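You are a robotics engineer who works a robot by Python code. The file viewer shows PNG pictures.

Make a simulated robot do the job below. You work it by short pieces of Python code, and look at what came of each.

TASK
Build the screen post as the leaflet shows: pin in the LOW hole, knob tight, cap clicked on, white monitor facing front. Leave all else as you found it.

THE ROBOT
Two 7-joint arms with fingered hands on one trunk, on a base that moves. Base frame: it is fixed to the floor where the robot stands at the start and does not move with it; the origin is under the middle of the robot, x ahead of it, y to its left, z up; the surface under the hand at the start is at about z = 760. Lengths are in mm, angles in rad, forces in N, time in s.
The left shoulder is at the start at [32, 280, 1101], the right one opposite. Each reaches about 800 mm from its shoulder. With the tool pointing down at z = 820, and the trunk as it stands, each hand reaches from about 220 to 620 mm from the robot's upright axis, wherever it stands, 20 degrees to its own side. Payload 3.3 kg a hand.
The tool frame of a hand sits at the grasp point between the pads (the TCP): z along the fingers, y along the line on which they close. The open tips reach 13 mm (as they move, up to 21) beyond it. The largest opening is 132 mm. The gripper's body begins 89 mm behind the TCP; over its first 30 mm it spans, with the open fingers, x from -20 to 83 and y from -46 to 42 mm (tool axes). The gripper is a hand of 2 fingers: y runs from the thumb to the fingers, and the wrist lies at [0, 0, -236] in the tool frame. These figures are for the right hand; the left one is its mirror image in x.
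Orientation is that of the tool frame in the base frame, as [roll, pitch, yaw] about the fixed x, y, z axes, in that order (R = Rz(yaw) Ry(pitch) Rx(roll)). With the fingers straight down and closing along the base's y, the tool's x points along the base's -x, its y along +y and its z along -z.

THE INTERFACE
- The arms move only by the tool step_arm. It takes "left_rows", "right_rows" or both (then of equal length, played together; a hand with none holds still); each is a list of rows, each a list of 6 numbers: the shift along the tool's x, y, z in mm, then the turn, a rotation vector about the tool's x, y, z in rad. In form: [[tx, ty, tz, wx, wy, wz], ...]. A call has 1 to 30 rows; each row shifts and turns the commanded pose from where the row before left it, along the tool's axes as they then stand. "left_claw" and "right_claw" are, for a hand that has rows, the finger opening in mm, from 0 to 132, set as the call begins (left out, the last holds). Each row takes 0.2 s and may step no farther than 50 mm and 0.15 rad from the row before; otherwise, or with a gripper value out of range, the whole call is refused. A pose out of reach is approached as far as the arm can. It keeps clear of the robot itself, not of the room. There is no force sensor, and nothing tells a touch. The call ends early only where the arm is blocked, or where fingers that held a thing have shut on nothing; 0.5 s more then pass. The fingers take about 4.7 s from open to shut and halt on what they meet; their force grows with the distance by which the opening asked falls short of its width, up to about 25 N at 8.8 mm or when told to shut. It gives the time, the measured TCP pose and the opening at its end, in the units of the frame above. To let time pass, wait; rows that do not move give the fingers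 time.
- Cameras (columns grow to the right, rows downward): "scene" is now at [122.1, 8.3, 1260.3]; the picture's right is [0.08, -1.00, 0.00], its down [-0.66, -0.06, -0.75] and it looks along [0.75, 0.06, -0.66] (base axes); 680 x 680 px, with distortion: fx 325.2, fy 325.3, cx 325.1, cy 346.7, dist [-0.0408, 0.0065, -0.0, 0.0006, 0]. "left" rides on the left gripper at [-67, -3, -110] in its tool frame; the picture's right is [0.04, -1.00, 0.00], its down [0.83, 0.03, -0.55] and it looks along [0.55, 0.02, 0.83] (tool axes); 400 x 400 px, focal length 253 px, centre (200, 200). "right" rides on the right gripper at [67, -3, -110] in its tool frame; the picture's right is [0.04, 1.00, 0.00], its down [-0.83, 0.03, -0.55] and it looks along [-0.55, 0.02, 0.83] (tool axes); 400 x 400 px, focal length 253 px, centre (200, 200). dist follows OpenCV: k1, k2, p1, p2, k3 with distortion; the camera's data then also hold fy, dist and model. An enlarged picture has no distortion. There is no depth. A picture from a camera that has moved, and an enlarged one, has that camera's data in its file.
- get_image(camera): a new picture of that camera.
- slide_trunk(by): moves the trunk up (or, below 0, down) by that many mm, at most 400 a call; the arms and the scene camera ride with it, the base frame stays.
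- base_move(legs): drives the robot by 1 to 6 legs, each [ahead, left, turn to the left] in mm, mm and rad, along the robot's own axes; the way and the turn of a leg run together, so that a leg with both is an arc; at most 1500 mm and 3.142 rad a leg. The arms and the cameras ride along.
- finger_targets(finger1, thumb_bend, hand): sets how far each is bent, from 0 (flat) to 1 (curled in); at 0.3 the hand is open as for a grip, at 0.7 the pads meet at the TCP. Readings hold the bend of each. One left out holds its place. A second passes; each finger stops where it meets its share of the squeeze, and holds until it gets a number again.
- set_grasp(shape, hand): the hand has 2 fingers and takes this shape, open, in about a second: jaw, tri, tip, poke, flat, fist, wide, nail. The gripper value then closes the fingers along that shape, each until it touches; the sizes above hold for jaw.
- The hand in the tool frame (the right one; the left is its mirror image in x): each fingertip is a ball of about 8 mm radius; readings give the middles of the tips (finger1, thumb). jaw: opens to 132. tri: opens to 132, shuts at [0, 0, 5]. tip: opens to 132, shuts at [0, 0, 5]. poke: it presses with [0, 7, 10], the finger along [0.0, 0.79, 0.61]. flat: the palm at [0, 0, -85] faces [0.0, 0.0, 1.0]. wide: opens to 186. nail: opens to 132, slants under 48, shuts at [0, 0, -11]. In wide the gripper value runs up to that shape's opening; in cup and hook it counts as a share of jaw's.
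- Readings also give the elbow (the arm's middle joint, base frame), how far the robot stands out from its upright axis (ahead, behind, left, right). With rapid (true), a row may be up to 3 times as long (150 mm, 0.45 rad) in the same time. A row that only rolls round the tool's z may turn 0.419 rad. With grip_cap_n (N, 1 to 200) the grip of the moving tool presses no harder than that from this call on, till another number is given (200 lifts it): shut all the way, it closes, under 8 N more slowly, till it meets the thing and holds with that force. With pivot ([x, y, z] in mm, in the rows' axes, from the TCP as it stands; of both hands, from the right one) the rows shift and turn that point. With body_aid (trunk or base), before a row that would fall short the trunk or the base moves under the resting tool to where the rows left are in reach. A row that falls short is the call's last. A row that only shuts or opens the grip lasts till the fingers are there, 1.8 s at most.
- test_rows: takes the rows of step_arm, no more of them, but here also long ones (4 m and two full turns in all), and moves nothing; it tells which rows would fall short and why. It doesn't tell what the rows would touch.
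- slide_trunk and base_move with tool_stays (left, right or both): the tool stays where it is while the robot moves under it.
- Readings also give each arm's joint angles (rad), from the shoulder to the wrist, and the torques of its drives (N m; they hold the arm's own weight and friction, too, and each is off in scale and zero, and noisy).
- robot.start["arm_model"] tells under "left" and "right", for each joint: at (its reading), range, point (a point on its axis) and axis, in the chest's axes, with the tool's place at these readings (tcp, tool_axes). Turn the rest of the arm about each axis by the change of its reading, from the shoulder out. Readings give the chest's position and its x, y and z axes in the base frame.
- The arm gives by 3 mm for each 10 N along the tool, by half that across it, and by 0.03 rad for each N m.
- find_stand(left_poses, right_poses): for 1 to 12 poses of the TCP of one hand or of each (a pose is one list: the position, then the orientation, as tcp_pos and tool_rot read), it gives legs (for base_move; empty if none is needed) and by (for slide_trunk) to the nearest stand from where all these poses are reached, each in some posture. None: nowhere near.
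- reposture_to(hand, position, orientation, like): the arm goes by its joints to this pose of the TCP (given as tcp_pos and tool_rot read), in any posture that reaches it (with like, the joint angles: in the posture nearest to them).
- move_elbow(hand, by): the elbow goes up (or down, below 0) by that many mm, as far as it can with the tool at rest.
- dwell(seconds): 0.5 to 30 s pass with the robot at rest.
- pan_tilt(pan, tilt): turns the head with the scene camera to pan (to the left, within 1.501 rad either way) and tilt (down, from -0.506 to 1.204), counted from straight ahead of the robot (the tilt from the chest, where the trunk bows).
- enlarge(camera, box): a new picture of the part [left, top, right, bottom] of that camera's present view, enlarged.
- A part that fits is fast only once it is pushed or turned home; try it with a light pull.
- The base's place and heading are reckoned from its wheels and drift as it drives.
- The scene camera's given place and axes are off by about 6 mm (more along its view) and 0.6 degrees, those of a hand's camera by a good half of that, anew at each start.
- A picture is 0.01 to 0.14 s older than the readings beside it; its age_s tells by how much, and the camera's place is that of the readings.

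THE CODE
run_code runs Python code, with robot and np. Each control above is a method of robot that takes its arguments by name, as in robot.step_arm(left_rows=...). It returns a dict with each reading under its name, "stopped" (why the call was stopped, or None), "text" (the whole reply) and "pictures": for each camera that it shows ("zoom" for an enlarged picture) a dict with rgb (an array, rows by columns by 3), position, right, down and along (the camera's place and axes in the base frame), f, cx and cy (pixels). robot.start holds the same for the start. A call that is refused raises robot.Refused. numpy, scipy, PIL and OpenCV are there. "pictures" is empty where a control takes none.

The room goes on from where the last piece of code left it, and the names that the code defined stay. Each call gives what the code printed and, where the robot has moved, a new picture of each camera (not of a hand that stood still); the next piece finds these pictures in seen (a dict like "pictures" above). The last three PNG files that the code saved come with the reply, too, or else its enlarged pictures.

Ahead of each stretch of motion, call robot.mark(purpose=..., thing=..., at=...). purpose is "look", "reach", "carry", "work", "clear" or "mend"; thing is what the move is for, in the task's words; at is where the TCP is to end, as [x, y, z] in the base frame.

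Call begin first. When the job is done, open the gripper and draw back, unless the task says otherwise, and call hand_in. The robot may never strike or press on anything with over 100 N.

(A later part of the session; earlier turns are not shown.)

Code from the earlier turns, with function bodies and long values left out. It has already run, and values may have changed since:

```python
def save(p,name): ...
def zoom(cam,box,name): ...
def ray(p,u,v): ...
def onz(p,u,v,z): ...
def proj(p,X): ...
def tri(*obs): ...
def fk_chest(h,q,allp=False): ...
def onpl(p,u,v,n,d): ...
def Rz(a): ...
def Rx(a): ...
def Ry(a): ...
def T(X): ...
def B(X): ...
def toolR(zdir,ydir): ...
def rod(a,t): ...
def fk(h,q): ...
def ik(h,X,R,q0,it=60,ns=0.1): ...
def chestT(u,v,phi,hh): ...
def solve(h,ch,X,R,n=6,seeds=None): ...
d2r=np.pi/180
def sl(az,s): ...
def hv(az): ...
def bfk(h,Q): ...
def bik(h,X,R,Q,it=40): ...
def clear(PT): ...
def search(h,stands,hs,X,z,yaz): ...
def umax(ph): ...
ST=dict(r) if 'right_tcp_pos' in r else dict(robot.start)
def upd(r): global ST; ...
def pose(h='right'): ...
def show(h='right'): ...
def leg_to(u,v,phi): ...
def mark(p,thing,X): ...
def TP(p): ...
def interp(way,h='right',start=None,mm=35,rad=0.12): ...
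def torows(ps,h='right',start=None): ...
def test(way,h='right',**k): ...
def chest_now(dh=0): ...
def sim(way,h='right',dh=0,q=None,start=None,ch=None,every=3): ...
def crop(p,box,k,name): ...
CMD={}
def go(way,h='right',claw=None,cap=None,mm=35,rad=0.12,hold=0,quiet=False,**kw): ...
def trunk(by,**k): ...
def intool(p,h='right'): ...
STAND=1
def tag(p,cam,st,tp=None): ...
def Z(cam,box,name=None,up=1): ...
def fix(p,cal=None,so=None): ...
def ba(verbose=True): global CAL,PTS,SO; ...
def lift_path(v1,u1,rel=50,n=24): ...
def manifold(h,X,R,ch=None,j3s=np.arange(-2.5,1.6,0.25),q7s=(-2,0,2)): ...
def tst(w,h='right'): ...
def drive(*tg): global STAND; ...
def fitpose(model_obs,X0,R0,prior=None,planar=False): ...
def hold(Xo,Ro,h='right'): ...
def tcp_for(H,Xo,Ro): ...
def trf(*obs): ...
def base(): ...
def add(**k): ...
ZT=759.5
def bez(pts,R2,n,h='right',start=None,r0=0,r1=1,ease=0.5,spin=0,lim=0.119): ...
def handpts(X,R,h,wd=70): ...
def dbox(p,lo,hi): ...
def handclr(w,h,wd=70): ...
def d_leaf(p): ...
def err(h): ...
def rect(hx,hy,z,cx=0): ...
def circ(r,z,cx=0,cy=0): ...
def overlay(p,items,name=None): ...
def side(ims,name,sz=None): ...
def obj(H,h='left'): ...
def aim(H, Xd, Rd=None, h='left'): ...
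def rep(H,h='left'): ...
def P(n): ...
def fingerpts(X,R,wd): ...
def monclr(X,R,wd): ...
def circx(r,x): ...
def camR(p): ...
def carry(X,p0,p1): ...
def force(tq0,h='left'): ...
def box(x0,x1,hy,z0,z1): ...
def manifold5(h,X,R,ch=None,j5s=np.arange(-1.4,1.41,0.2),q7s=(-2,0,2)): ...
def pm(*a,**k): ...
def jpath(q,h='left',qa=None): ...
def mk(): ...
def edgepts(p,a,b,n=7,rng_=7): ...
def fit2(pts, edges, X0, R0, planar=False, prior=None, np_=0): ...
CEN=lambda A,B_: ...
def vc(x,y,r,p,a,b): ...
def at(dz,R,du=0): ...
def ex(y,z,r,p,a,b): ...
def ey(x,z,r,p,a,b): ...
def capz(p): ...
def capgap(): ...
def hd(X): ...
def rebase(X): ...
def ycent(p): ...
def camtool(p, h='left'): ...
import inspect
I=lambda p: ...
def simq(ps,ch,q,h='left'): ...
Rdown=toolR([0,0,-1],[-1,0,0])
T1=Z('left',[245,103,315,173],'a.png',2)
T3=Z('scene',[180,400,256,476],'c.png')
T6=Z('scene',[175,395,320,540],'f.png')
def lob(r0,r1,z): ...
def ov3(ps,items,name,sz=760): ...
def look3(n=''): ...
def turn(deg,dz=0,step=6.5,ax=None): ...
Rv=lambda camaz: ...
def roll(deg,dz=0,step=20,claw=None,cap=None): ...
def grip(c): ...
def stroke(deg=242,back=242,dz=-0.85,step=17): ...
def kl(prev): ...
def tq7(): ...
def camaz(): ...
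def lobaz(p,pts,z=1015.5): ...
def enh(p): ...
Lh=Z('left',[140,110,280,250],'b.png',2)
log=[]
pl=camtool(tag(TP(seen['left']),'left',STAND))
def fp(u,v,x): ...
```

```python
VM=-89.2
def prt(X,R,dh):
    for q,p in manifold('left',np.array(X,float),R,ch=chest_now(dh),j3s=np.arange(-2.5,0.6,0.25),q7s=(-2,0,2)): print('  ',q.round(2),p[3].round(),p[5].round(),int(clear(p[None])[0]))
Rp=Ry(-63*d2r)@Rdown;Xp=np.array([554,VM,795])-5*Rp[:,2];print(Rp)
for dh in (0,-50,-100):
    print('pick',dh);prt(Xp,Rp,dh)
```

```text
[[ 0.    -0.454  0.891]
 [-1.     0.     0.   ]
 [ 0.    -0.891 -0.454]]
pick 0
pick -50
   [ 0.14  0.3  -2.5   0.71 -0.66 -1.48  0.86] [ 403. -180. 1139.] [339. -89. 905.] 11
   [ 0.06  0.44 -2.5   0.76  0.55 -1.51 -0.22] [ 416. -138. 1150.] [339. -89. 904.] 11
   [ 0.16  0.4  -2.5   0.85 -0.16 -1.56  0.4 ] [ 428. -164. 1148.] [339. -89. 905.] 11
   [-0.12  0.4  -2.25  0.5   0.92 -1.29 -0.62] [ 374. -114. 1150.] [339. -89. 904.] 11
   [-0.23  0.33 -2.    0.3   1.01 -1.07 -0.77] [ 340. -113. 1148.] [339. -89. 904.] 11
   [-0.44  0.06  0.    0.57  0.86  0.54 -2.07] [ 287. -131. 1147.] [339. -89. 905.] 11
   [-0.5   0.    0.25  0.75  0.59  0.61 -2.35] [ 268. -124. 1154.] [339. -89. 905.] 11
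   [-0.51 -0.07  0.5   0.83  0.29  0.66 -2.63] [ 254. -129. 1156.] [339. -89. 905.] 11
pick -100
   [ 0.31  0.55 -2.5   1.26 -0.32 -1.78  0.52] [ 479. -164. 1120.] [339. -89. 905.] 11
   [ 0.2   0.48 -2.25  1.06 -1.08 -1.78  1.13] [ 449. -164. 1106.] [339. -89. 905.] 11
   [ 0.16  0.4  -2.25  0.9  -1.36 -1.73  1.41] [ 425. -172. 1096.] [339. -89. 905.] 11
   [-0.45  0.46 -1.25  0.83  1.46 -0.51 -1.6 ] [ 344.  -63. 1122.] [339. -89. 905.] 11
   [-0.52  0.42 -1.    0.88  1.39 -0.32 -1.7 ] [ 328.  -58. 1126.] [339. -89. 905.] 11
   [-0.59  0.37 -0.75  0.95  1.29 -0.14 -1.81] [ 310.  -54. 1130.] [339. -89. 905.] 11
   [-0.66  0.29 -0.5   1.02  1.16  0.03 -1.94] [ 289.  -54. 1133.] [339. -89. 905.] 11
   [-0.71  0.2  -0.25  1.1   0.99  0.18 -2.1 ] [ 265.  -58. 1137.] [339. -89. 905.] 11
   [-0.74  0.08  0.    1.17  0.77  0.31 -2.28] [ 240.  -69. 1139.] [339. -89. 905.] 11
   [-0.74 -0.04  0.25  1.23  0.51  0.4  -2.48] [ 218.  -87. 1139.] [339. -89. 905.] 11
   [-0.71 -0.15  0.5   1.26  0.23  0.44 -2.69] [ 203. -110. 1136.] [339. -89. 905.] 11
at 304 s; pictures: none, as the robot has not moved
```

```python
MT=np.array([525.5,VM,795.0]);DG=28.5   # top edge centre on the panel's mid-plane; pinch depth
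def monpose(th):
    # monitor frame: x to its back, y left, z to its top; raised by th degrees
    R=Ry((th-90)*d2r);pe=np.array([-6.8,0,-(739-525.5)]);E=np.array([739,VM,788.2]);pb=np.array([-6.8,0,-260.])
    th1=np.degrees(np.arcsin(28.7/46.5))
    if th<=th1: return E-R@pe,R
    R1=Ry((th1-90)*d2r);Bm=E+R1@(pb-pe);return Bm-R@pb,R
def gripT(Xm,Rm,p,al,d=DG):
    R=Rm@Rx(-al*d2r)@Ry(p*d2r)@Rdown;return Xm+Rm@np.array([0,0,-d])-5*R[:,2],R
def raisepath(al0,al1,p0=27): return [gripT(*monpose(th),max(0,p0-th*0.75),al0+(al1-al0)*th/90) for th in np.linspace(0,90,16)]
def carrypath(st,al1,al2):
    Xe,Re=gripT(np.array([560,-536.7,1178.]),np.eye(3),0,al2)
    return [(a,b) for a,b,_ in bez([st[0]+[0,0,110],[560,-60,1150],[545,-250,1155],Xe],Re,22,'left',start=st,ease=0.3)]
qn=np.array(ST['left_joint angles']);Xn,Rn=pose('left')
for dh in (-70,-110):
  for al0,al1,al2 in ((0,0,0),(0,0,25),(20,20,20),(30,30,30),(0,30,35)):
    rp=raisepath(al0,al1);X0,R0=rp[0]
    st=(Xn+[0,0,150+dh],Rn);ch=chest_now(dh)
    w0=[(a,b) for a,b,_ in bez([[660,-250,1100],X0-R0[:,2]*60+[0,0,130],X0+[-45,0,0]],R0,20,'left',start=st)]
    o0=simq([st]*3+w0,ch,qn);o1=simq(rp,ch,o0[0])
    o2=simq(carrypath(rp[-1],al1,al2),ch,o1[0])
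    st2=(rp[-1][0]-[0,0,dh],rp[-1][1]);o3=simq(carrypath(rp[-1],al1,al2)[3:],chest_now(0),o1[0])
    print(dh,al0,al1,al2)
    for n,o in zip(('reach','raise','carry','carry up'),(o0,o1,o2,o3)):print('    ',n,o[0].round(2),*o[1:])
```

```text
-70 0 0 0
     reach [ 0.08  0.28 -2.33  0.77 -0.97 -1.65  1.08] 533.4 0.0 11
     raise [ 0.54  0.74  0.37  0.71  1.47 -1.86  1.64] 1147.7 0.0 11
     carry [ 2.02  0.42 -2.07  1.7  -1.22  0.37  0.5 ] 1251.2 0.0 212
     carry up [ 1.59  0.08 -1.89  1.55  1.33 -2.01  3.  ] 646.9 0.0 142
-70 0 0 25
     reach [ 0.08  0.28 -2.33  0.77 -0.97 -1.65  1.08] 533.4 0.0 11
     raise [ 0.54  0.74  0.37  0.71  1.47 -1.86  1.64] 1147.7 0.0 11
     carry [-0.89  2.42  0.7   2.16 -0.63 -0.01  0.57] 1400.9 0.0 197
     carry up [ 0.57  0.46 -0.74  2.03  1.39 -2.01  3.  ] 386.7 0.0 149
-70 20 20 20
     reach [-0.02  0.26 -2.57  0.63 -0.68 -1.66  0.92] 47.6 0.0 6
     raise [ 1.53  1.02 -2.57  1.5  -1.47 -2.01  3.  ] 1023.4 0.0 1
     carry [-1.15  2.57 -2.57  2.51 -1.09 -2.01  2.64] 1191.5 0.0 225
     carry up [ 2.15 -0.4  -2.57  2.51 -1.47 -2.01  3.  ] 983.0 0.0 213
-70 30 30 30
     reach [-0.53  0.19  0.02  0.36  0.61  1.12 -2.23] 9.6 0.0 11
     raise [ 0.74  1.38 -1.66  0.54 -0.58  1.14 -1.1 ] 0.0 0.21 11
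     carry [ 1.56  0.99 -1.47  2.18 -1.18 -0.17  0.42] 14.2 0.0 238
     carry up [-1.07  2.43  0.52  2.14 -0.31 -0.24  0.41] 0.0 0.02 238
-70 0 30 35
     reach [ 0.08  0.28 -2.33  0.77 -0.97 -1.65  1.08] 533.4 0.0 11
     raise [ 2.58  1.41 -2.57  2.16 -1.47 -2.01  3.  ] 1054.6 0.0 11
     carry [-1.    2.57 -2.57  2.51 -1.04 -2.01  2.58] 1244.4 0.0 201
     carry up [ 1.99 -0.37 -2.57  2.51 -1.47 -2.01  3.  ] 888.6 0.0 198
-110 0 0 0
     reach [ 0.24 -0.29 -2.57  1.16 -1.47 -0.59  2.37] 552.9 0.0 44
     raise [ 2.28  1.37 -2.57  1.86 -1.47 -2.01  3.  ] 1010.1 0.0 2
     carry [-0.99  2.57  1.04  1.71 -1.22  0.48  0.5 ] 1378.0 0.0 192
     carry up [ 1.59  0.08 -1.89  1.55  1.33 -2.01  3.  ] 646.9 0.0 142
-110 0 0 25
     reach [ 0.24 -0.29 -2.57  1.16 -1.47 -0.59  2.37] 552.9 0.0 44
     raise [ 2.28  1.37 -2.57  1.86 -1.47 -2.01  3.  ] 1010.1 0.0 2
     carry [-0.79  2.4   0.76  2.16 -0.71  0.1   0.61] 1363.0 0.0 201
     carry up [ 2.09 -0.4  -2.57  2.51 -1.47 -2.01  3.  ] 1077.4 0.0 226
-110 20 20 20
     reach [ 0.05  0.4  -2.47  0.91 -1.05 -1.96  1.17] 96.7 0.0 11
     raise [ 2.23  1.22 -2.57  1.88 -1.47 -2.01  3.  ] 958.4 0.0 10
     carry [-1.15  2.57 -2.57  2.51 -1.12 -2.01  2.68] 1164.1 0.0 223
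     carry up [ 2.15 -0.4  -2.57  2.51 -1.47 -2.01  3.  ] 930.9 0.0 214
-110 30 30 30
     reach [ 2.04  2.57 -2.57  1.71  0.22  0.61 -2.83] 522.6 0.0 158
     raise [ 1.11  1.43 -1.89  0.55 -0.9   1.12 -1.33] 423.0 0.0 182
     carry [ 1.76  0.99 -1.55  2.2  -1.19 -0.05  0.5 ] 26.4 0.0 238
     carry up [ 1.15  0.97 -1.23  2.1  -1.15 -0.36  0.21] 0.1 0.08 238
-110 0 30 35
     reach [ 0.24 -0.29 -2.57  1.16 -1.47 -0.59  2.37] 552.9 0.0 44
     raise [ 1.48  1.18 -2.57  1.43 -1.47 -2.01  3.  ] 959.3 0.0 2
     carry [-0.94  2.57 -2.57  2.51 -1.11 -2.01  2.58] 1227.0 0.0 207
     carry up [ 1.99 -0.37 -2.57  2.51 -1.47 -2.01  3.  ] 905.3 0.0 190
at 304 s; pictures: none, as the robot has not moved
```

```python
CMD['left']=None
Xn,Rn=pose('left')
mark('clear','black knob',[650,-200,1060])
w=bez([Xn+[0,0,60],Xn+[-15,90,65],[650,-200,1060]],Rv(100),10,'left')
handclr(w,'left',50)
if tst(w,'left'):
    grip(48)
    go(w,'left')
    mark('reach','white monitor',[550,VM,797])
    r=trunk(-100);show('left')
Q1=Z('scene',[0,0,680,680])
```

```text
{'leaf': (108, 0), 'post': (23, 0), 'mon': (210, 12), 'table': (247, 0)}
every row is in reach
t 309.1 left X [ 651.4 -198.9 1060.2] z [ 0.001  0.    -1.   ] y [-0.985 -0.171 -0.001] w 48.6
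  q [ 1.274  1.566 -1.754  1.916 -1.114 -0.161 -0.257] tq [ 4.63  3.18  4.18  1.33  0.01 -0.08 -0.06] elb [ 573.  -39. 1459.] h 370 base [ 121.1 -386.9] -47.67
  err [1.4 1.1 0.2] [ 0.01 -0.03 -0.16]
t 310.9 left X [ 651.8 -198.   961.4] z [ 0.003  0.    -1.   ] y [-0.985 -0.171 -0.003] w 48.6
  q [ 1.061  1.573 -1.536  1.923 -1.117 -0.162 -0.255] tq [ 4.16  5.05  3.75  0.92  0.12 -0.06 -0.1 ] elb [ 571.  -38. 1359.] h 269 base [ 121.1 -387. ] -47.67
at 311 s; pictures: scene, right, left, 519_zoom.png
```

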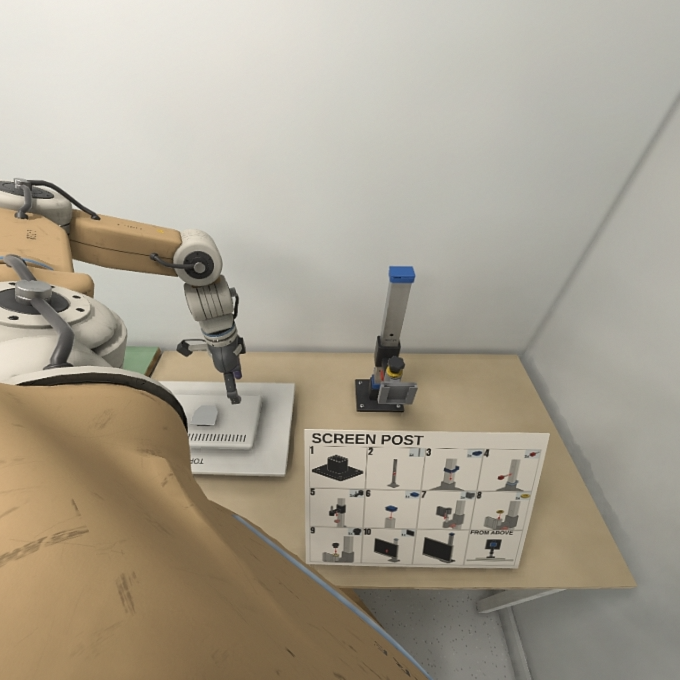

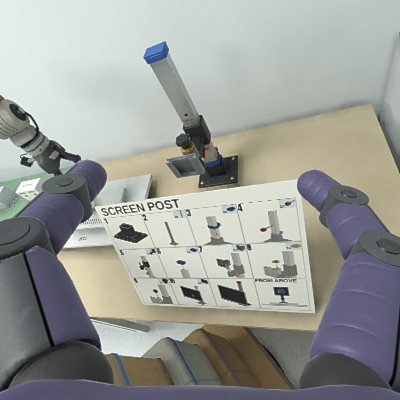

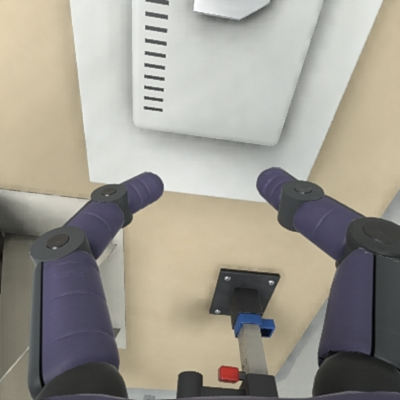

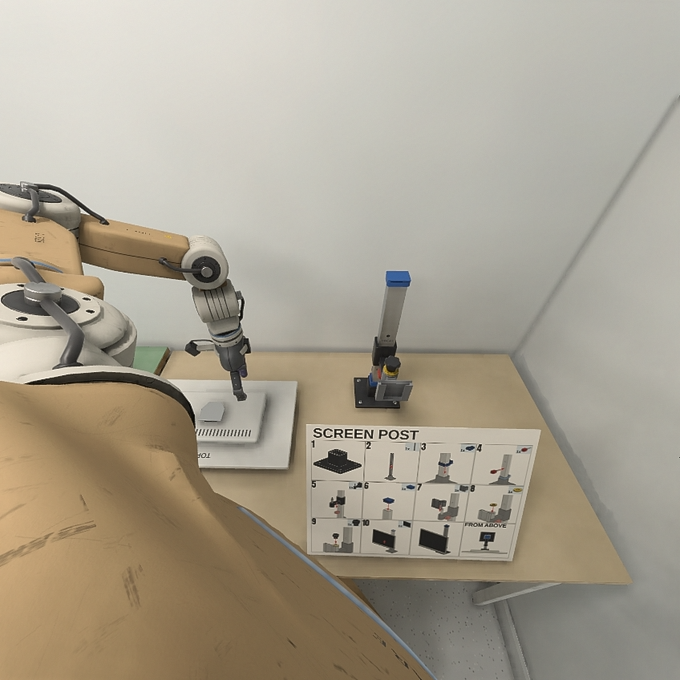

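```python
Q2=Z('scene',[352,345,428,421],'a.png')
Q3=Z('right',[160,122,224,186],'b.png',2)
Q4=Z('left',[185,0,275,90],'c.png',2)
Xn,Rn=pose('left');qn=np.array(ST['left_joint angles'])
def wpath(ctrl,Xe,Re,n,st,r0=0.3,r1=1):
    W=lambda X,R:X-236*R[:,2]
    o=bez(ctrl+[W(Xe,Re)],Re,n,'left',start=(W(*st),st[1]),r0=r0,r1=r1)
    return [(a+236*b[:,2],b,49) for a,b,_ in o]
def tsub(ps,k):
    ps=[p[:2] for p in ps];idx=np.unique(np.round(np.linspace(0,len(ps)-1,k+1)[1:]).astype(int));return [ps[i] for i in idx]
def ttxt(ps): return robot.test_rows(left_rows=torows(ps,'left'))['text'].split('\n')[0]
for al in (0,20,30,38):
    rp=raisepath(al,al);X0,R0=rp[0];Xpre=X0-hv(-al)*58
    Wp=Xpre-236*R0[:,2]
    w0=wpath([[620,0,1200],Wp+[40,50,170]],Xpre,R0,18,(Xn,Rn))
    print(al,Wp.round());handclr(w0,'left',30)
    o0=simq([p[:2] for p in w0],chest_now(),qn);o1=simq(rp,chest_now(),o0[0]);print(o0,o1)
    print(ttxt(tsub(w0,12)+[rp[0]]+tsub(rp,10)))
```

```text
0 [281. -89. 904.]
{'leaf': (177, 0), 'post': (305, 0), 'mon': (3, 13), 'table': (5, 17)}
(array([-0.716,  0.158, -0.463,  0.987,  1.214,  0.166, -1.974]), np.float64(0.0), np.float64(0.08), 11) (array([-0.767,  1.87 , -0.117,  1.215, -0.749,  0.485, -0.774]), np.float64(0.0), np.float64(0.09), 11)
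every row is in reach
20 [298.   4. 904.]
{'leaf': (177, 0), 'post': (304, 0), 'mon': (-3, 14), 'table': (5, 18)}
(array([-0.675,  0.222, -0.428,  0.585,  1.181,  0.592, -1.761]), np.float64(0.0), np.float64(0.11), 11) (array([-0.589,  1.767, -0.508,  1.054, -0.239,  0.865, -0.677]), np.float64(0.0), np.float64(0.11), 11)
every row is in reach
30 [318.  47. 904.]
{'leaf': (176, 0), 'post': (303, 0), 'mon': (-8, 16), 'table': (5, 19)}
(array([-0.641,  0.231, -0.151,  0.443,  0.945,  1.005, -1.911]), np.float64(0.0), np.float64(0.12), 11) (array([-0.889,  1.645, -0.22 ,  0.858, -0.064,  1.075, -0.638]), np.float64(0.2), np.float64(0.11), 11)
every row is in reach
38 [339.  79. 904.]
{'leaf': (176, 0), 'post': (303, 0), 'mon': (-10, 17), 'table': (5, 20)}
(array([-0.619,  0.296, -0.015,  0.371,  0.635,  1.231, -2.162]), np.float64(0.0), np.float64(0.14), 11) (array([ 0.254,  1.393, -1.416,  0.462,  0.435,  1.345, -0.273]), np.float64(0.0), np.float64(0.1), 11)
left hand would fall short: row 23 (row 23: the arm can't take that pose from this posture; short by 8.0 mm and 0.035 rad; another posture of the arm reaches the last pose; with body_aid the robot looks for a place from which the rows are in reach)
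at 311 s; pictures: scene, a.png, b.png, c.png
```

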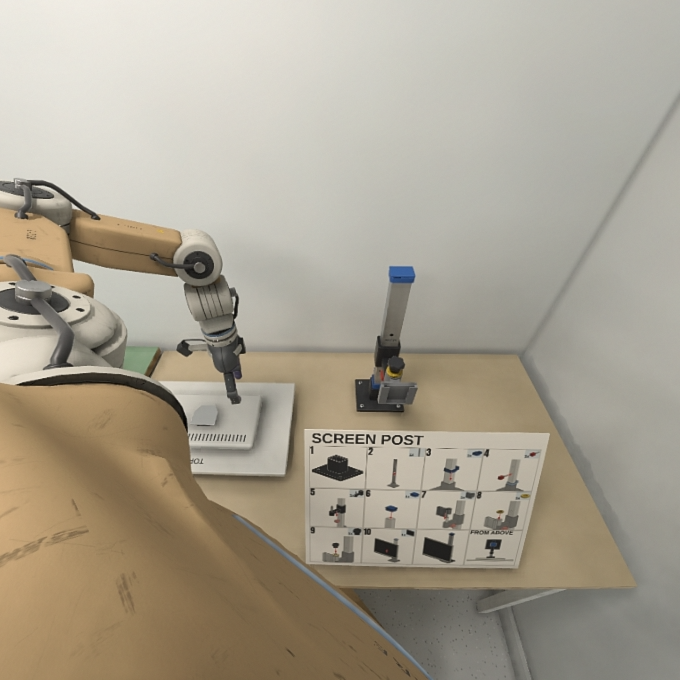

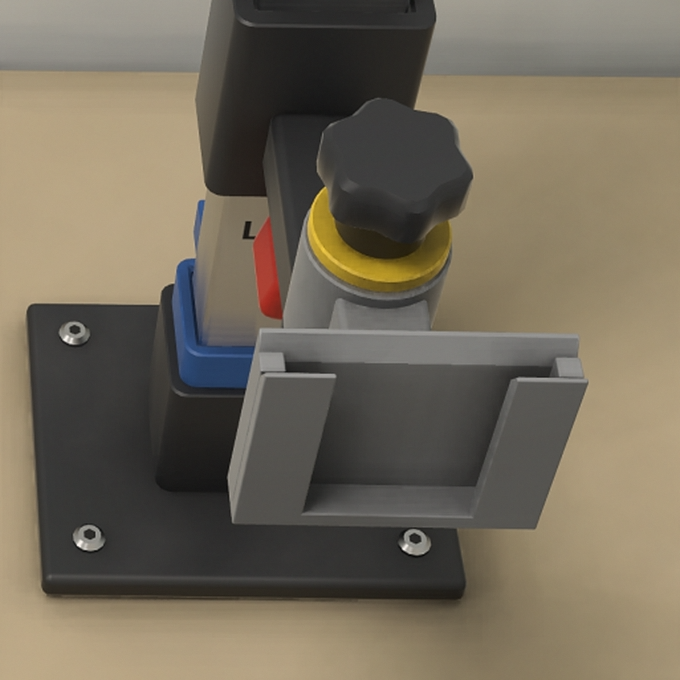

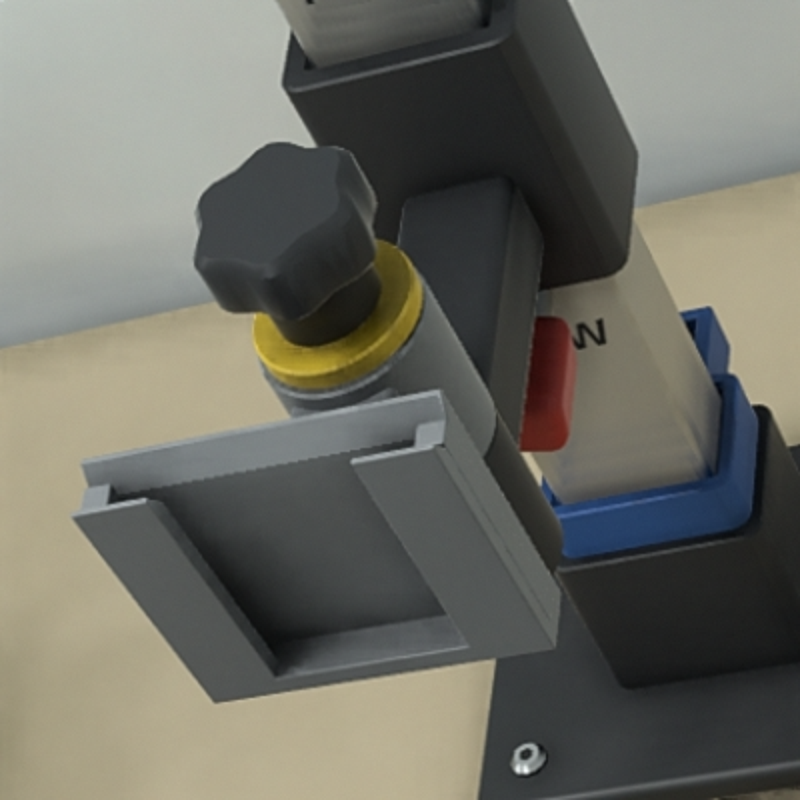

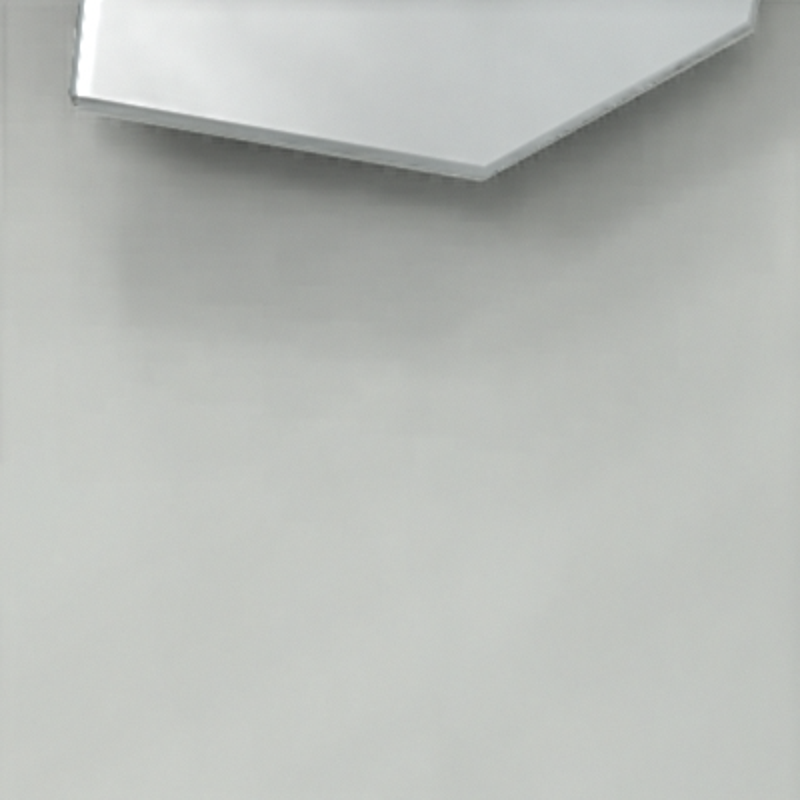

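```python
def carry2(st,al2,dz=0,n=20):
    Xe,Re=gripT(np.array([572,-536.7,1176.+dz]),np.eye(3),0,al2)
    return bez([st[0]+[-120,0,0],[535,-110,st[0][2]],[535,-330,st[0][2]+20],Xe+[-18,70,0],Xe],Re,n,'left',start=st,ease=0.5)
for al,al2 in ((0,0),(0,20),(12,12),(20,20),(25,25),(30,30)):
    rp=raisepath(al,al);X0,R0=rp[0];Xpre=X0-hv(-al)*58
    Wp=Xpre-236*R0[:,2]
    w0=wpath([[600,0,1200],Wp+[20,50,170]],Xpre,R0,18,(Xn,Rn))
    cp=carry2(rp[-1],al2,-100);fin=[gripT(np.array([587,-536.7,z-100.]),np.eye(3),0,al2) for z in (1176,1110)]
    o0=simq([p[:2] for p in w0],chest_now(),qn);o1=simq(rp,chest_now(),o0[0]);o2=simq([p[:2] for p in cp]+fin,chest_now(),o1[0]);print(al,al2,o1,o2)
    print(ttxt(tsub(w0,9)+[rp[0]]+tsub(rp,9)+tsub(cp,9)+fin))
```

```text
0 0 (array([-0.767,  1.87 , -0.117,  1.215, -0.749,  0.485, -0.774]), np.float64(0.0), np.float64(0.09), 11) (array([ 1.612,  0.424, -2.007,  1.435, -1.16 ,  0.092,  0.282]), np.float64(39.9), np.float64(0.0), 110)
left hand would fall short: row 26, 27, 28, 29, 30 (row 26: joint 1, 2 at its end (1 is at the shoulder); short by 7.0 mm and 0.0 rad; another posture of the arm reaches the last pose; with body_aid the robot looks for a place from which the rows are in reach)
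0 20 (array([-0.767,  1.87 , -0.117,  1.215, -0.749,  0.485, -0.774]), np.float64(0.0), np.float64(0.09), 11) (array([ 1.388,  0.813, -1.715,  1.788, -0.974, -0.246,  0.145]), np.float64(0.0), np.float64(0.06), 100)
left hand would fall short: row 30 (row 30: joint 1, 2 at its end (1 is at the shoulder); short by 33.0 mm and 0.0 rad; another posture of the arm reaches the last pose; with body_aid the robot looks for a place from which the rows are in reach)
12 12 (array([-0.612,  1.828, -0.415,  1.15 , -0.437,  0.712, -0.726]), np.float64(0.0), np.float64(0.12), 11) (array([ 1.511,  0.667, -1.844,  1.674, -1.064, -0.13 ,  0.24 ]), np.float64(0.0), np.float64(0.04), 107)
left hand would fall short: row 28, 29, 30 (row 28: joint 1, 2 at its end (1 is at the shoulder); short by 9.0 mm and 0.0 rad; another posture of the arm reaches the last pose; with body_aid the robot looks for a place from which the rows are in reach)
20 20 (array([-0.589,  1.767, -0.508,  1.054, -0.239,  0.865, -0.677]), np.float64(0.0), np.float64(0.11), 11) (array([ 1.386,  0.814, -1.711,  1.788, -0.977, -0.247,  0.144]), np.float64(0.0), np.float64(0.08), 100)
left hand would fall short: row 30 (row 30: joint 1, 2 at its end (1 is at the shoulder); short by 33.0 mm and 0.0 rad; another posture of the arm reaches the last pose; with body_aid the robot looks for a place from which the rows are in reach)
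25 25 (array([-0.629,  1.708, -0.474,  0.966, -0.16 ,  0.966, -0.669]), np.float64(0.0), np.float64(0.12), 11) (array([ 1.271,  0.897, -1.602,  1.841, -0.91 , -0.303,  0.055]), np.float64(0.0), np.float64(0.09), 95)
left hand would fall short: row 30 (row 30: joint 1, 2 at its end (1 is at the shoulder); short by 23.0 mm and 0.0 rad; another posture of the arm reaches the last pose; with body_aid the robot looks for a place from which the rows are in reach)
30 30 (array([-0.889,  1.645, -0.22 ,  0.858, -0.064,  1.075, -0.638]), np.float64(0.2), np.float64(0.11), 11) (array([ 1.108,  0.968, -1.446,  1.881, -0.842, -0.343, -0.059]), np.float64(0.0), np.float64(0.11), 89)
left hand would fall short: row 30 (row 30: joint 1, 2 at its end (1 is at the shoulder); short by 21.0 mm and 0.0 rad; another posture of the arm reaches the last pose; with body_aid the robot looks for a place from which the rows are in reach)
at 311 s; pictures: scene
```

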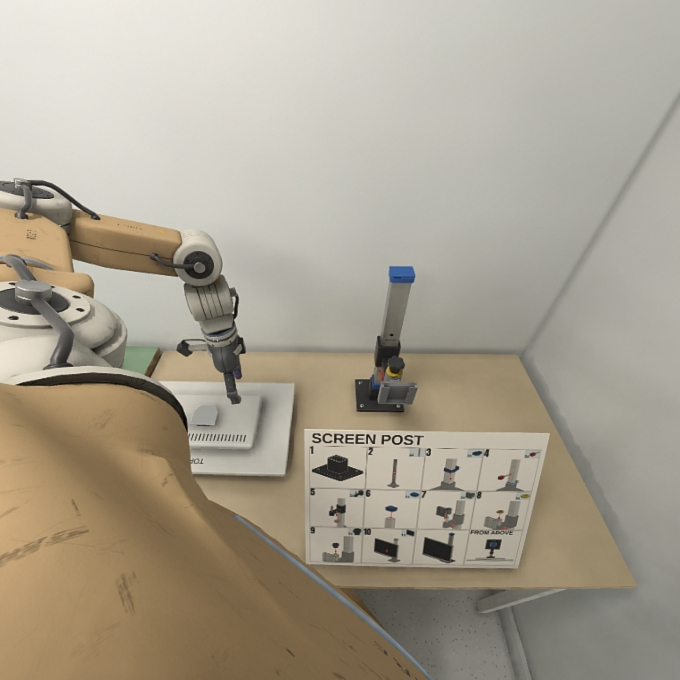

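```python
def shift(ps,dz): return [(p[0]+[0,0,dz],p[1]) for p in ps]
def carry3(st,al2,n=22):
    Xe,Re=gripT(np.array([572,-536.7,1176.]),np.eye(3),0,al2);z=st[0][2]
    return bez([st[0]+[0,0,90],st[0]+[-120,0,70],[530,-110,z+60],[535,-330,z+90],Xe+[-18,70,0],Xe],Re,n,'left',start=st,ease=0.5)
for al,al2,k in ((0,20,5),(0,20,8),(12,12,5),(20,20,5),(20,20,8),(28,28,6)):
    rp=raisepath(al,al);X0,R0=rp[0];Xpre=X0-hv(-al)*58
    Wp=Xpre-236*R0[:,2]
    w0=wpath([[600,0,1200],Wp+[20,50,170]],Xpre,R0,18,(Xn,Rn))
    cp=carry3(rp[-1],al2);fin=[gripT(np.array([587,-536.7,z*1.]),np.eye(3),0,al2) for z in (1176,1110)]
    o0=simq([p[:2] for p in w0],chest_now(),qn);oa=simq(rp[:k+1]+[shift(rp[k:k+1],-d)[0] for d in (25,50,75,100)],chest_now(),o0[0]);o1=simq(rp[k:],chest_now(100),oa[0]);o2=simq([p[:2] for p in cp]+fin,chest_now(100),o1[0]);print(al,al2,k)
    for o in (oa,o1,o2):print('   ',o[0].round(2),*o[1:])
    print(ttxt(tsub(w0,8)+[rp[0]]+tsub(rp[:k+1],3)+shift([rp[k]]+tsub(rp[k:],6)+tsub(cp,9)+fin,-100))[:170])
```

```text
0 20 5
    [-0.67  0.51 -0.63  1.23  1.07 -0.25 -1.91] 0.0 0.17 11
    [ 0.68  1.18 -0.97  0.53 -1.18  0.05 -1.47] 0.0 0.28 124
    [ 1.39  0.81 -1.71  1.79 -0.98 -0.25  0.15] 0.0 0.14 192
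every row is in reach
0 20 8
    [-0.41  1.18 -1.26  1.71  1.01 -0.78 -1.47] 0.0 0.09 11
    [ 0.7   1.19 -1.04  0.56 -1.16  0.09 -1.43] 0.0 0.31 206
    [ 1.39  0.81 -1.71  1.79 -0.98 -0.25  0.15] 0.0 0.14 192
every row is in reach
12 12 5
    [-0.66  0.59 -0.76  1.07  1.08 -0.04 -1.68] 0.0 0.17 11
    [ 0.78  1.2  -1.49  0.45 -0.93  0.65 -1.34] 0.0 0.39 122
    [ 1.51  0.67 -1.84  1.67 -1.06 -0.13  0.24] 0.0 0.1 199
left hand would fall short: row 19 (row 19: the arm can't take that pose from this posture; short by 8.0 mm and 0.035 rad; another posture of the arm reaches the last pos
20 20 5
    [-0.65  0.57 -0.74  0.89  1.06  0.19 -1.56] 0.0 0.18 11
    [ 0.7   1.2  -1.67  0.4  -0.6   0.97 -1.1 ] 0.0 0.37 118
    [ 1.38  0.81 -1.71  1.79 -0.98 -0.25  0.14] 0.0 0.14 192
left hand would fall short: row 21 (row 21: joint 4 at its end (1 is at the shoulder); short by 45.0 mm and 0.0 rad; another posture of the arm reaches the last pose; wit
20 20 8
    [-0.5   1.17 -1.33  1.41  1.1  -0.26 -1.23] 0.0 0.11 11
    [ 0.7   1.2  -1.67  0.41 -0.6   0.97 -1.1 ] 0.0 0.37 198
    [ 1.38  0.81 -1.71  1.79 -0.98 -0.25  0.14] 0.0 0.14 192
left hand would fall short: row 19 (row 19: the arm can't take that pose from this posture; short by 8.0 mm and 0.035 rad; another posture of the arm reaches the last pos
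28 28 6
    [-0.65  0.63 -0.73  0.81  1.06  0.37 -1.4 ] 0.0 0.17 11
    [ 0.45  1.12 -1.65  0.2  -0.    1.23 -0.65] 4.6 0.17 131
    [ 1.18  0.94 -1.51  1.87 -0.87 -0.33 -0.01] 0.0 0.14 182
left hand would fall short: row 18, 19 (row 18: the arm can't take that pose from this posture; short by 6.0 mm and 0.035 rad; another posture of the arm reaches the last
at 311 s; pictures: scene
```

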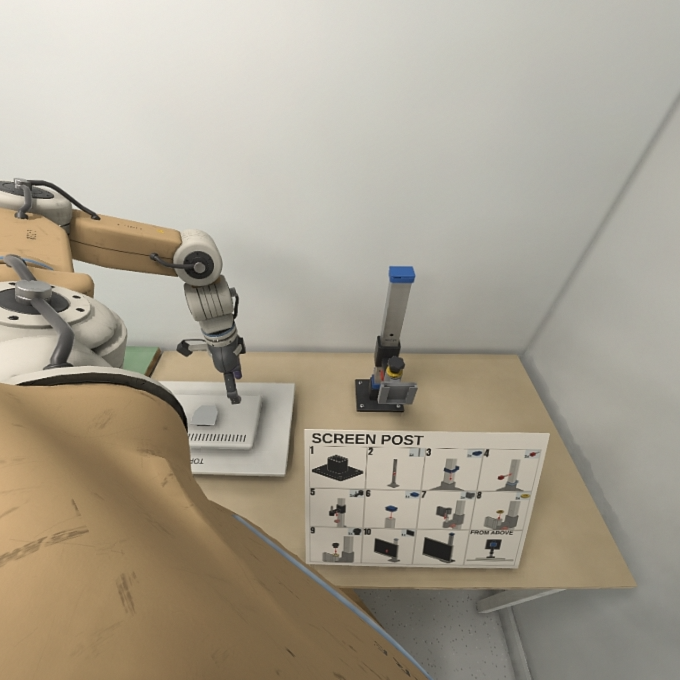

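```python
rp=raisepath(0,0);X0,R0=rp[0];Xpre=X0+[-52,0,4]
Wp=Xpre-236*R0[:,2]
w0=wpath([[590,0,1210],Wp+[0,50,170]],Xpre,R0,18,(Xn,Rn))
handclr(w0,'left',30);print(len(w0),min(monclr(a,b,28) for a,b,_ in w0))
cp=carry3(rp[-1],0);fin=[gripT(np.array([587,-536.7,z*1.]),np.eye(3),0,0) for z in (1176,1110)];k=6
print(ttxt(tsub(w0,8)+[rp[0]]+tsub(rp[:k+1],3)+shift([rp[k]]+tsub(rp[k:],6)+tsub(cp,9)+fin,-100))[:170])
if tst(w0,'left'):
    mark('reach','white monitor',X0)
    go(w0,'left',claw=26)
    N1=Z('left',[100,90,320,310],'a.png',2)
```

```text
{'leaf': (176, 0), 'post': (306, 0), 'mon': (4, 17), 'table': (9, 17)}
18 12.9
every row is in reach
every row is in reach
t 315.8 left X [498.8 -88.3 799.5] z [ 0.891  0.002 -0.455] y [-0.455  0.002 -0.891] w 27.2
  q [-0.621  0.278 -0.836  0.874  1.412 -0.129 -1.785] tq [-6.38  1.85 -0.35  0.9   1.35  0.09 -0.09] elb [ 281.  -61. 1130.] h 269 base [ 121.1 -387. ] -47.67
  err [ 1.2  0.9 -1.8] [0.17 0.06 0.05]
at 316 s; pictures: scene, left, a.png
```

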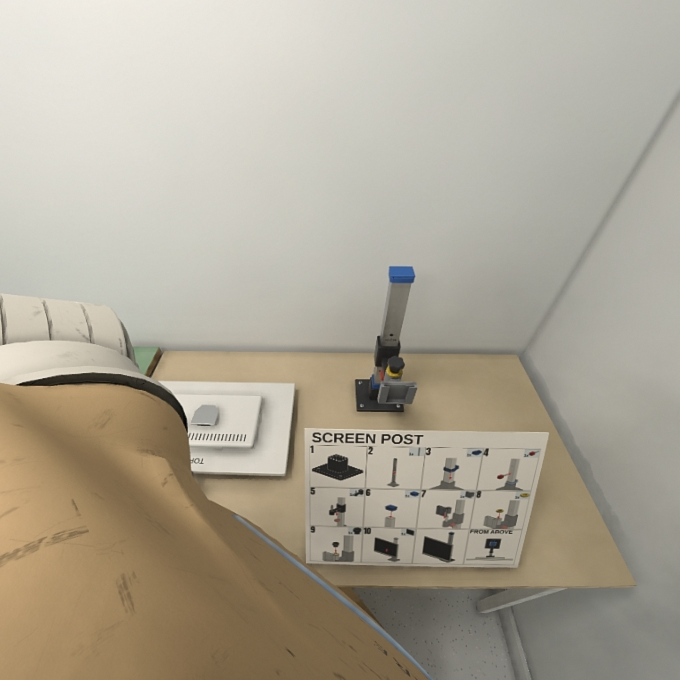

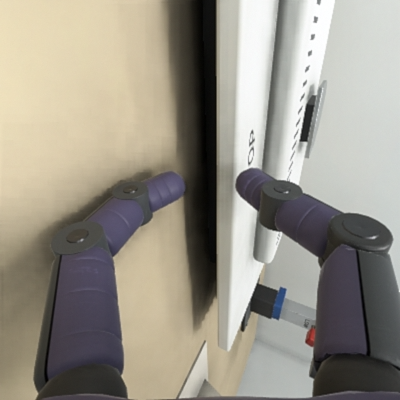

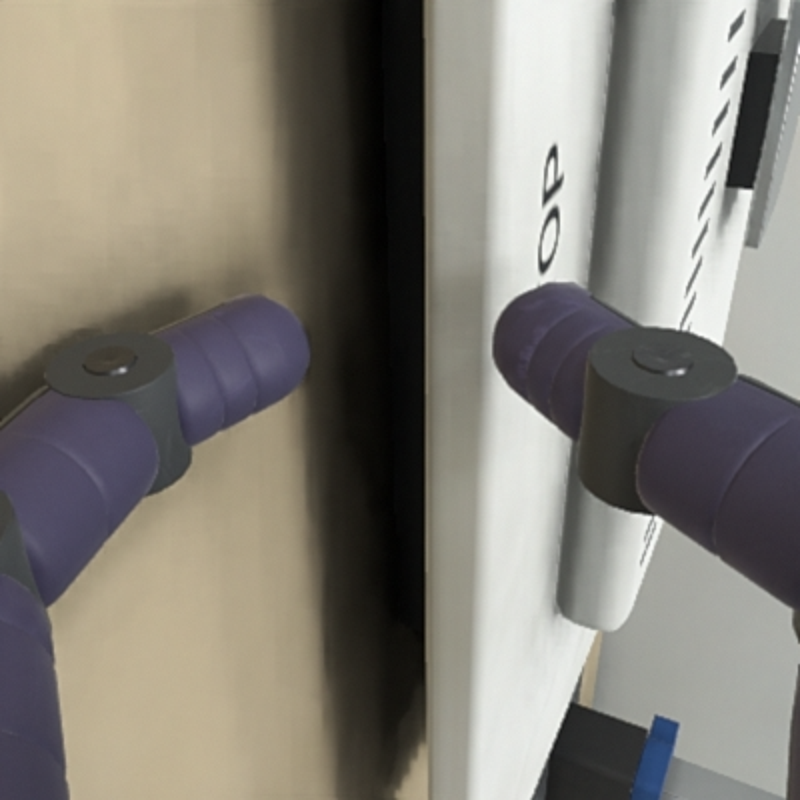

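```python
N2=Z('left',[265,70,360,165],'a.png',2)
N3=Z('left',[195,230,325,360],'b.png',2)
q=fix(N1)
for uv in ((425,50),(426,350),(428,750),(497,50),(485,350),(470,750)): print(uv,onpl(q,*uv,[1,0,0],525.8).round(1))
print(ST['left_fingertips']);X,R=pose('left');print([ (X+R@np.array(t)).round(1) for t in ST['left_fingertips']])
print('block',onz(q,385,200,ZT),onz(q,398,550,ZT))
print('distal joint',onpl(q,110,362,[0,1,0],X[1]+9.5),onpl(q,46,378,[0,1,0],X[1]+9.5))
```

```text
(425, 50) [525.8 -52.3 790.2]
(426, 350) [ 525.8 -102.   790. ]
(428, 750) [ 525.8 -211.9  790. ]
(497, 50) [525.8 -51.7 801.1]
(485, 350) [525.8 -99.6 800.8]
(470, 750) [ 525.8 -205.7  800.5]
[[-0.7, 21.4, 5.0], [-0.4, -22.0, 5.5]]
[array([493.5, -87.6, 778.2]), array([513.7, -88. , 816.6])]
block [572.616 -95.638 759.5  ] [ 574.046 -199.714  759.5  ]
distal joint [471.026 -78.816 771.808] [464.894 -78.816 767.068]
at 316 s; pictures: a.png, b.png
```

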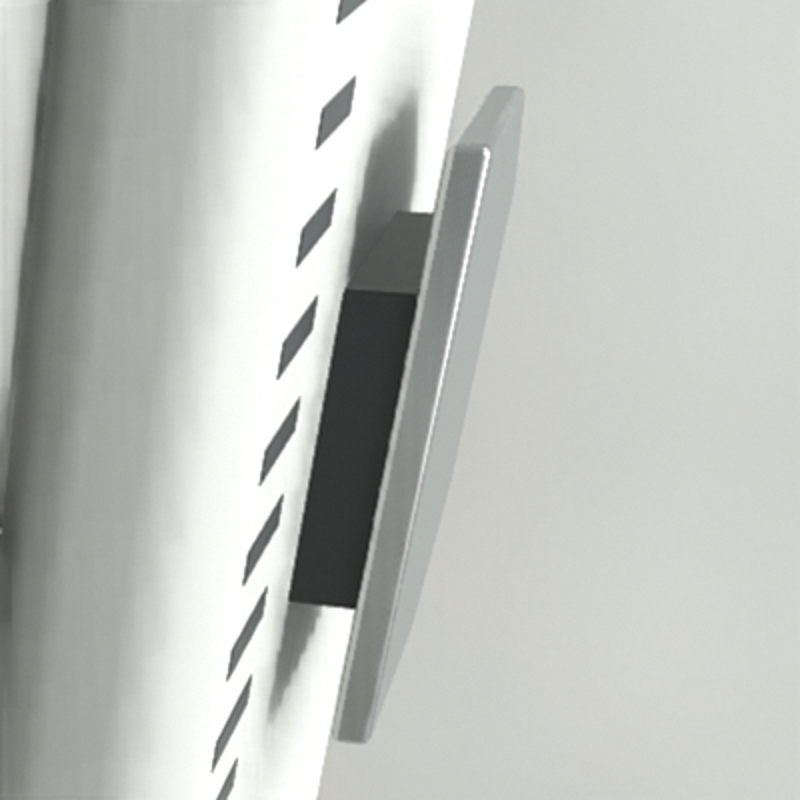

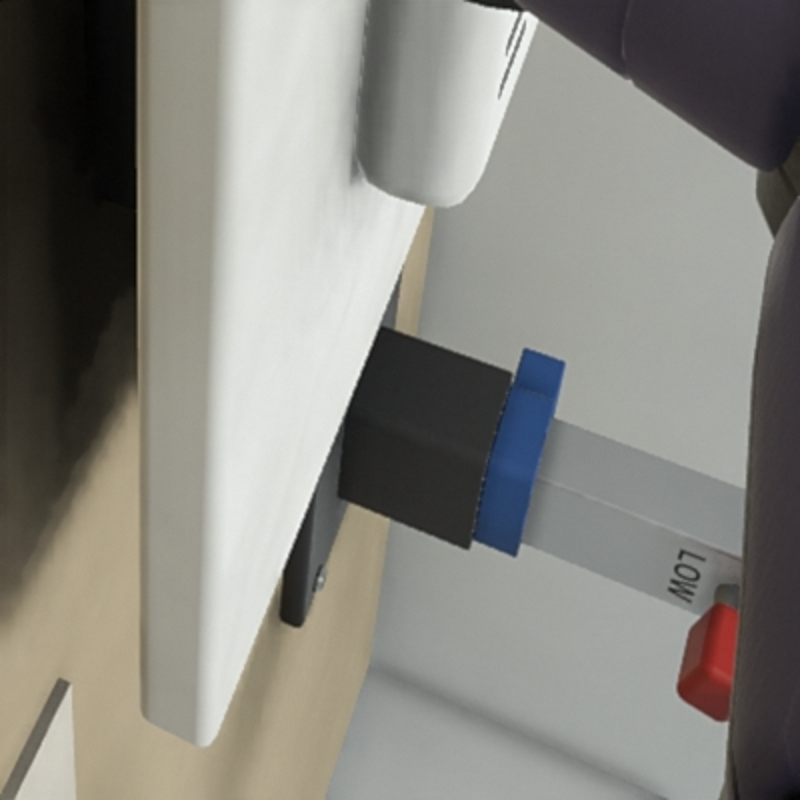

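```python
q=fix(N2)
for uv in ((446,148),(491,148),(334,740),(371,742)): print(uv,onpl(q,*uv,[1,0,0],630.5).round(1))
for uv in ((345,290),(289,601)): print(uv,onpl(q,*uv,[1,0,0],633).round(1))
print(trf((N2,488,149),(T1,718,275),(T3,201,392)),trf((N2,369,741),(T1,258,149),(T3,399,395)),trf((N2,524,90),(T1,584,547),(T3,231,288)))
print(trf((N3,208,744),(T6,536,444)),onpl(fix(N3),142,714,[1,0,0],525.5))
X,R=pose('left')
Xg=np.array([549.5,VM,798.3])
Xc,Rc_=CMD['left'];Xa=Xc+(Xg-X)
tqp=np.array(ST['left_joint torques'])
w=[(Xa+[-35,0,0],Rc_,17),(Xa,Rc_,12)]
if tst(w,'left'): go(w,'left');print(force(tqp))
X,R=pose('left');print([ (X+R@np.array(t)).round(1) for t in ST['left_fingertips']])
N4=Z('left',[100,90,320,310],'a.png',2)
```

```text
(446, 148) [630.5 -59.9 829.9]
(491, 148) [630.5 -59.8 833.7]
(334, 740) [ 630.5 -118.9  830.3]
(371, 742) [ 630.5 -118.6  834. ]
(345, 290) [633.  -73.5 823.1]
(289, 601) [ 633.  -105.2  823. ]
(array([631.125, -59.706, 833.651]), [0.3, 0.6, 0.3]) (array([ 631.003, -118.946,  833.686]), [0.2, 0.8, 1.0]) (array([666.252, -59.559, 833.847]), [0.3, 0.3, 0.2])
(array([ 526.451, -297.96 ,  800.868]), [1.4, 1.4]) [ 525.5   -293.547  790.219]
every row is in reach
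t 317.0 left X [548.6 -88.4 799. ] z [ 0.891  0.003 -0.455] y [-0.455  0.004 -0.891] w 27.2
  q [-0.623  0.354 -0.686  0.998  1.267 -0.101 -1.864] tq [-5.57  3.42 -0.25  0.9   1.31  0.21 -0.02] elb [ 301.  -50. 1129.] h 271 base [ 121.1 -387. ] -47.67
  err [ 0.4  1.7 -1.1] [0.29 0.06 0.05]
[ 2.4 -0.4 -1.2]
[array([543.4, -87.6, 777.7]), array([563.6, -88.1, 816.1])]
at 317 s; pictures: scene, left, a.png
```

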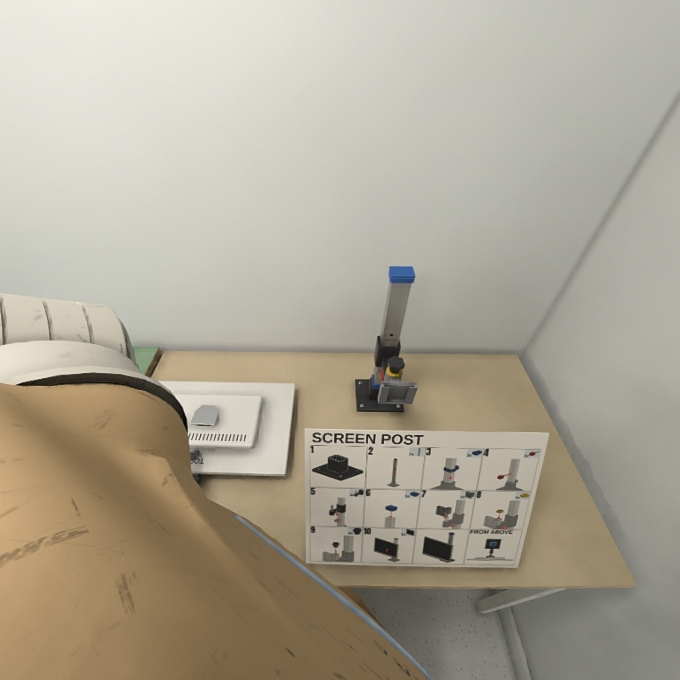

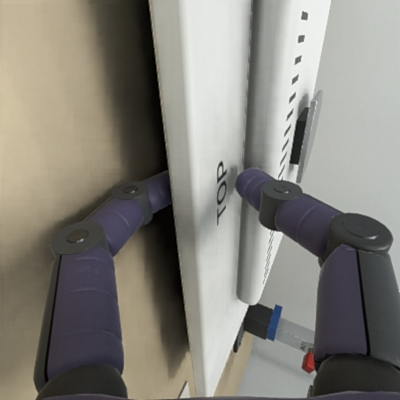

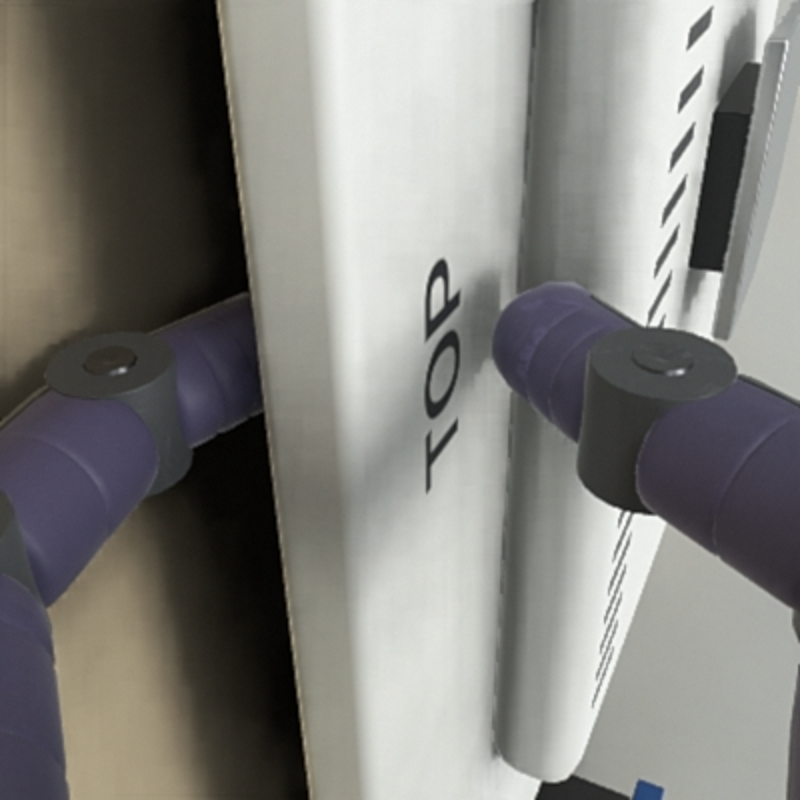

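```python
print('housing',onz(fix(N4),530,100,801.5),onz(fix(N4),503,600,801.5),'TOP',onz(fix(N4),443,258,801.5),onz(fix(N4),429,492,801.5))
Xc,Rc_=CMD['left']
go([(Xc+[2.5,-0.8,-0.8],Rc_)],'left',quiet=True)
grip(0);show('left')
X,R=pose('left');tips=[X+R@np.array(t) for t in ST['left_fingertips']];print(np.round(tips,1))
tqg=np.array(ST['left_joint torques'])
N5=Z('left',[100,90,320,310],'a.png',2)
```

```text
housing [586.575 -61.365 801.5  ] [ 587.434 -167.019  801.5  ] TOP [553.469 -73.357 801.5  ] [ 548.712 -109.155  801.5  ]
  err [ 0.4  1.1 -1.2] [ 0.29  0.06 -0.07]
t 319.0 left X [551.9 -91.3 798.7] z [ 0.892  0.003 -0.451] y [-0.451  0.005 -0.892] w 13.3
  q [-0.614  0.354 -0.682  0.991  1.264 -0.099 -1.862] tq [-6.25  1.41 -0.74  0.69  0.64 -0.08 -0.08] elb [ 306.  -53. 1129.] h 271 base [ 121.1 -387. ] -47.67
[[550.7 -91.5 784.6]
 [562.1 -91.3 809.1]]
at 319 s; pictures: scene, left, a.png
```

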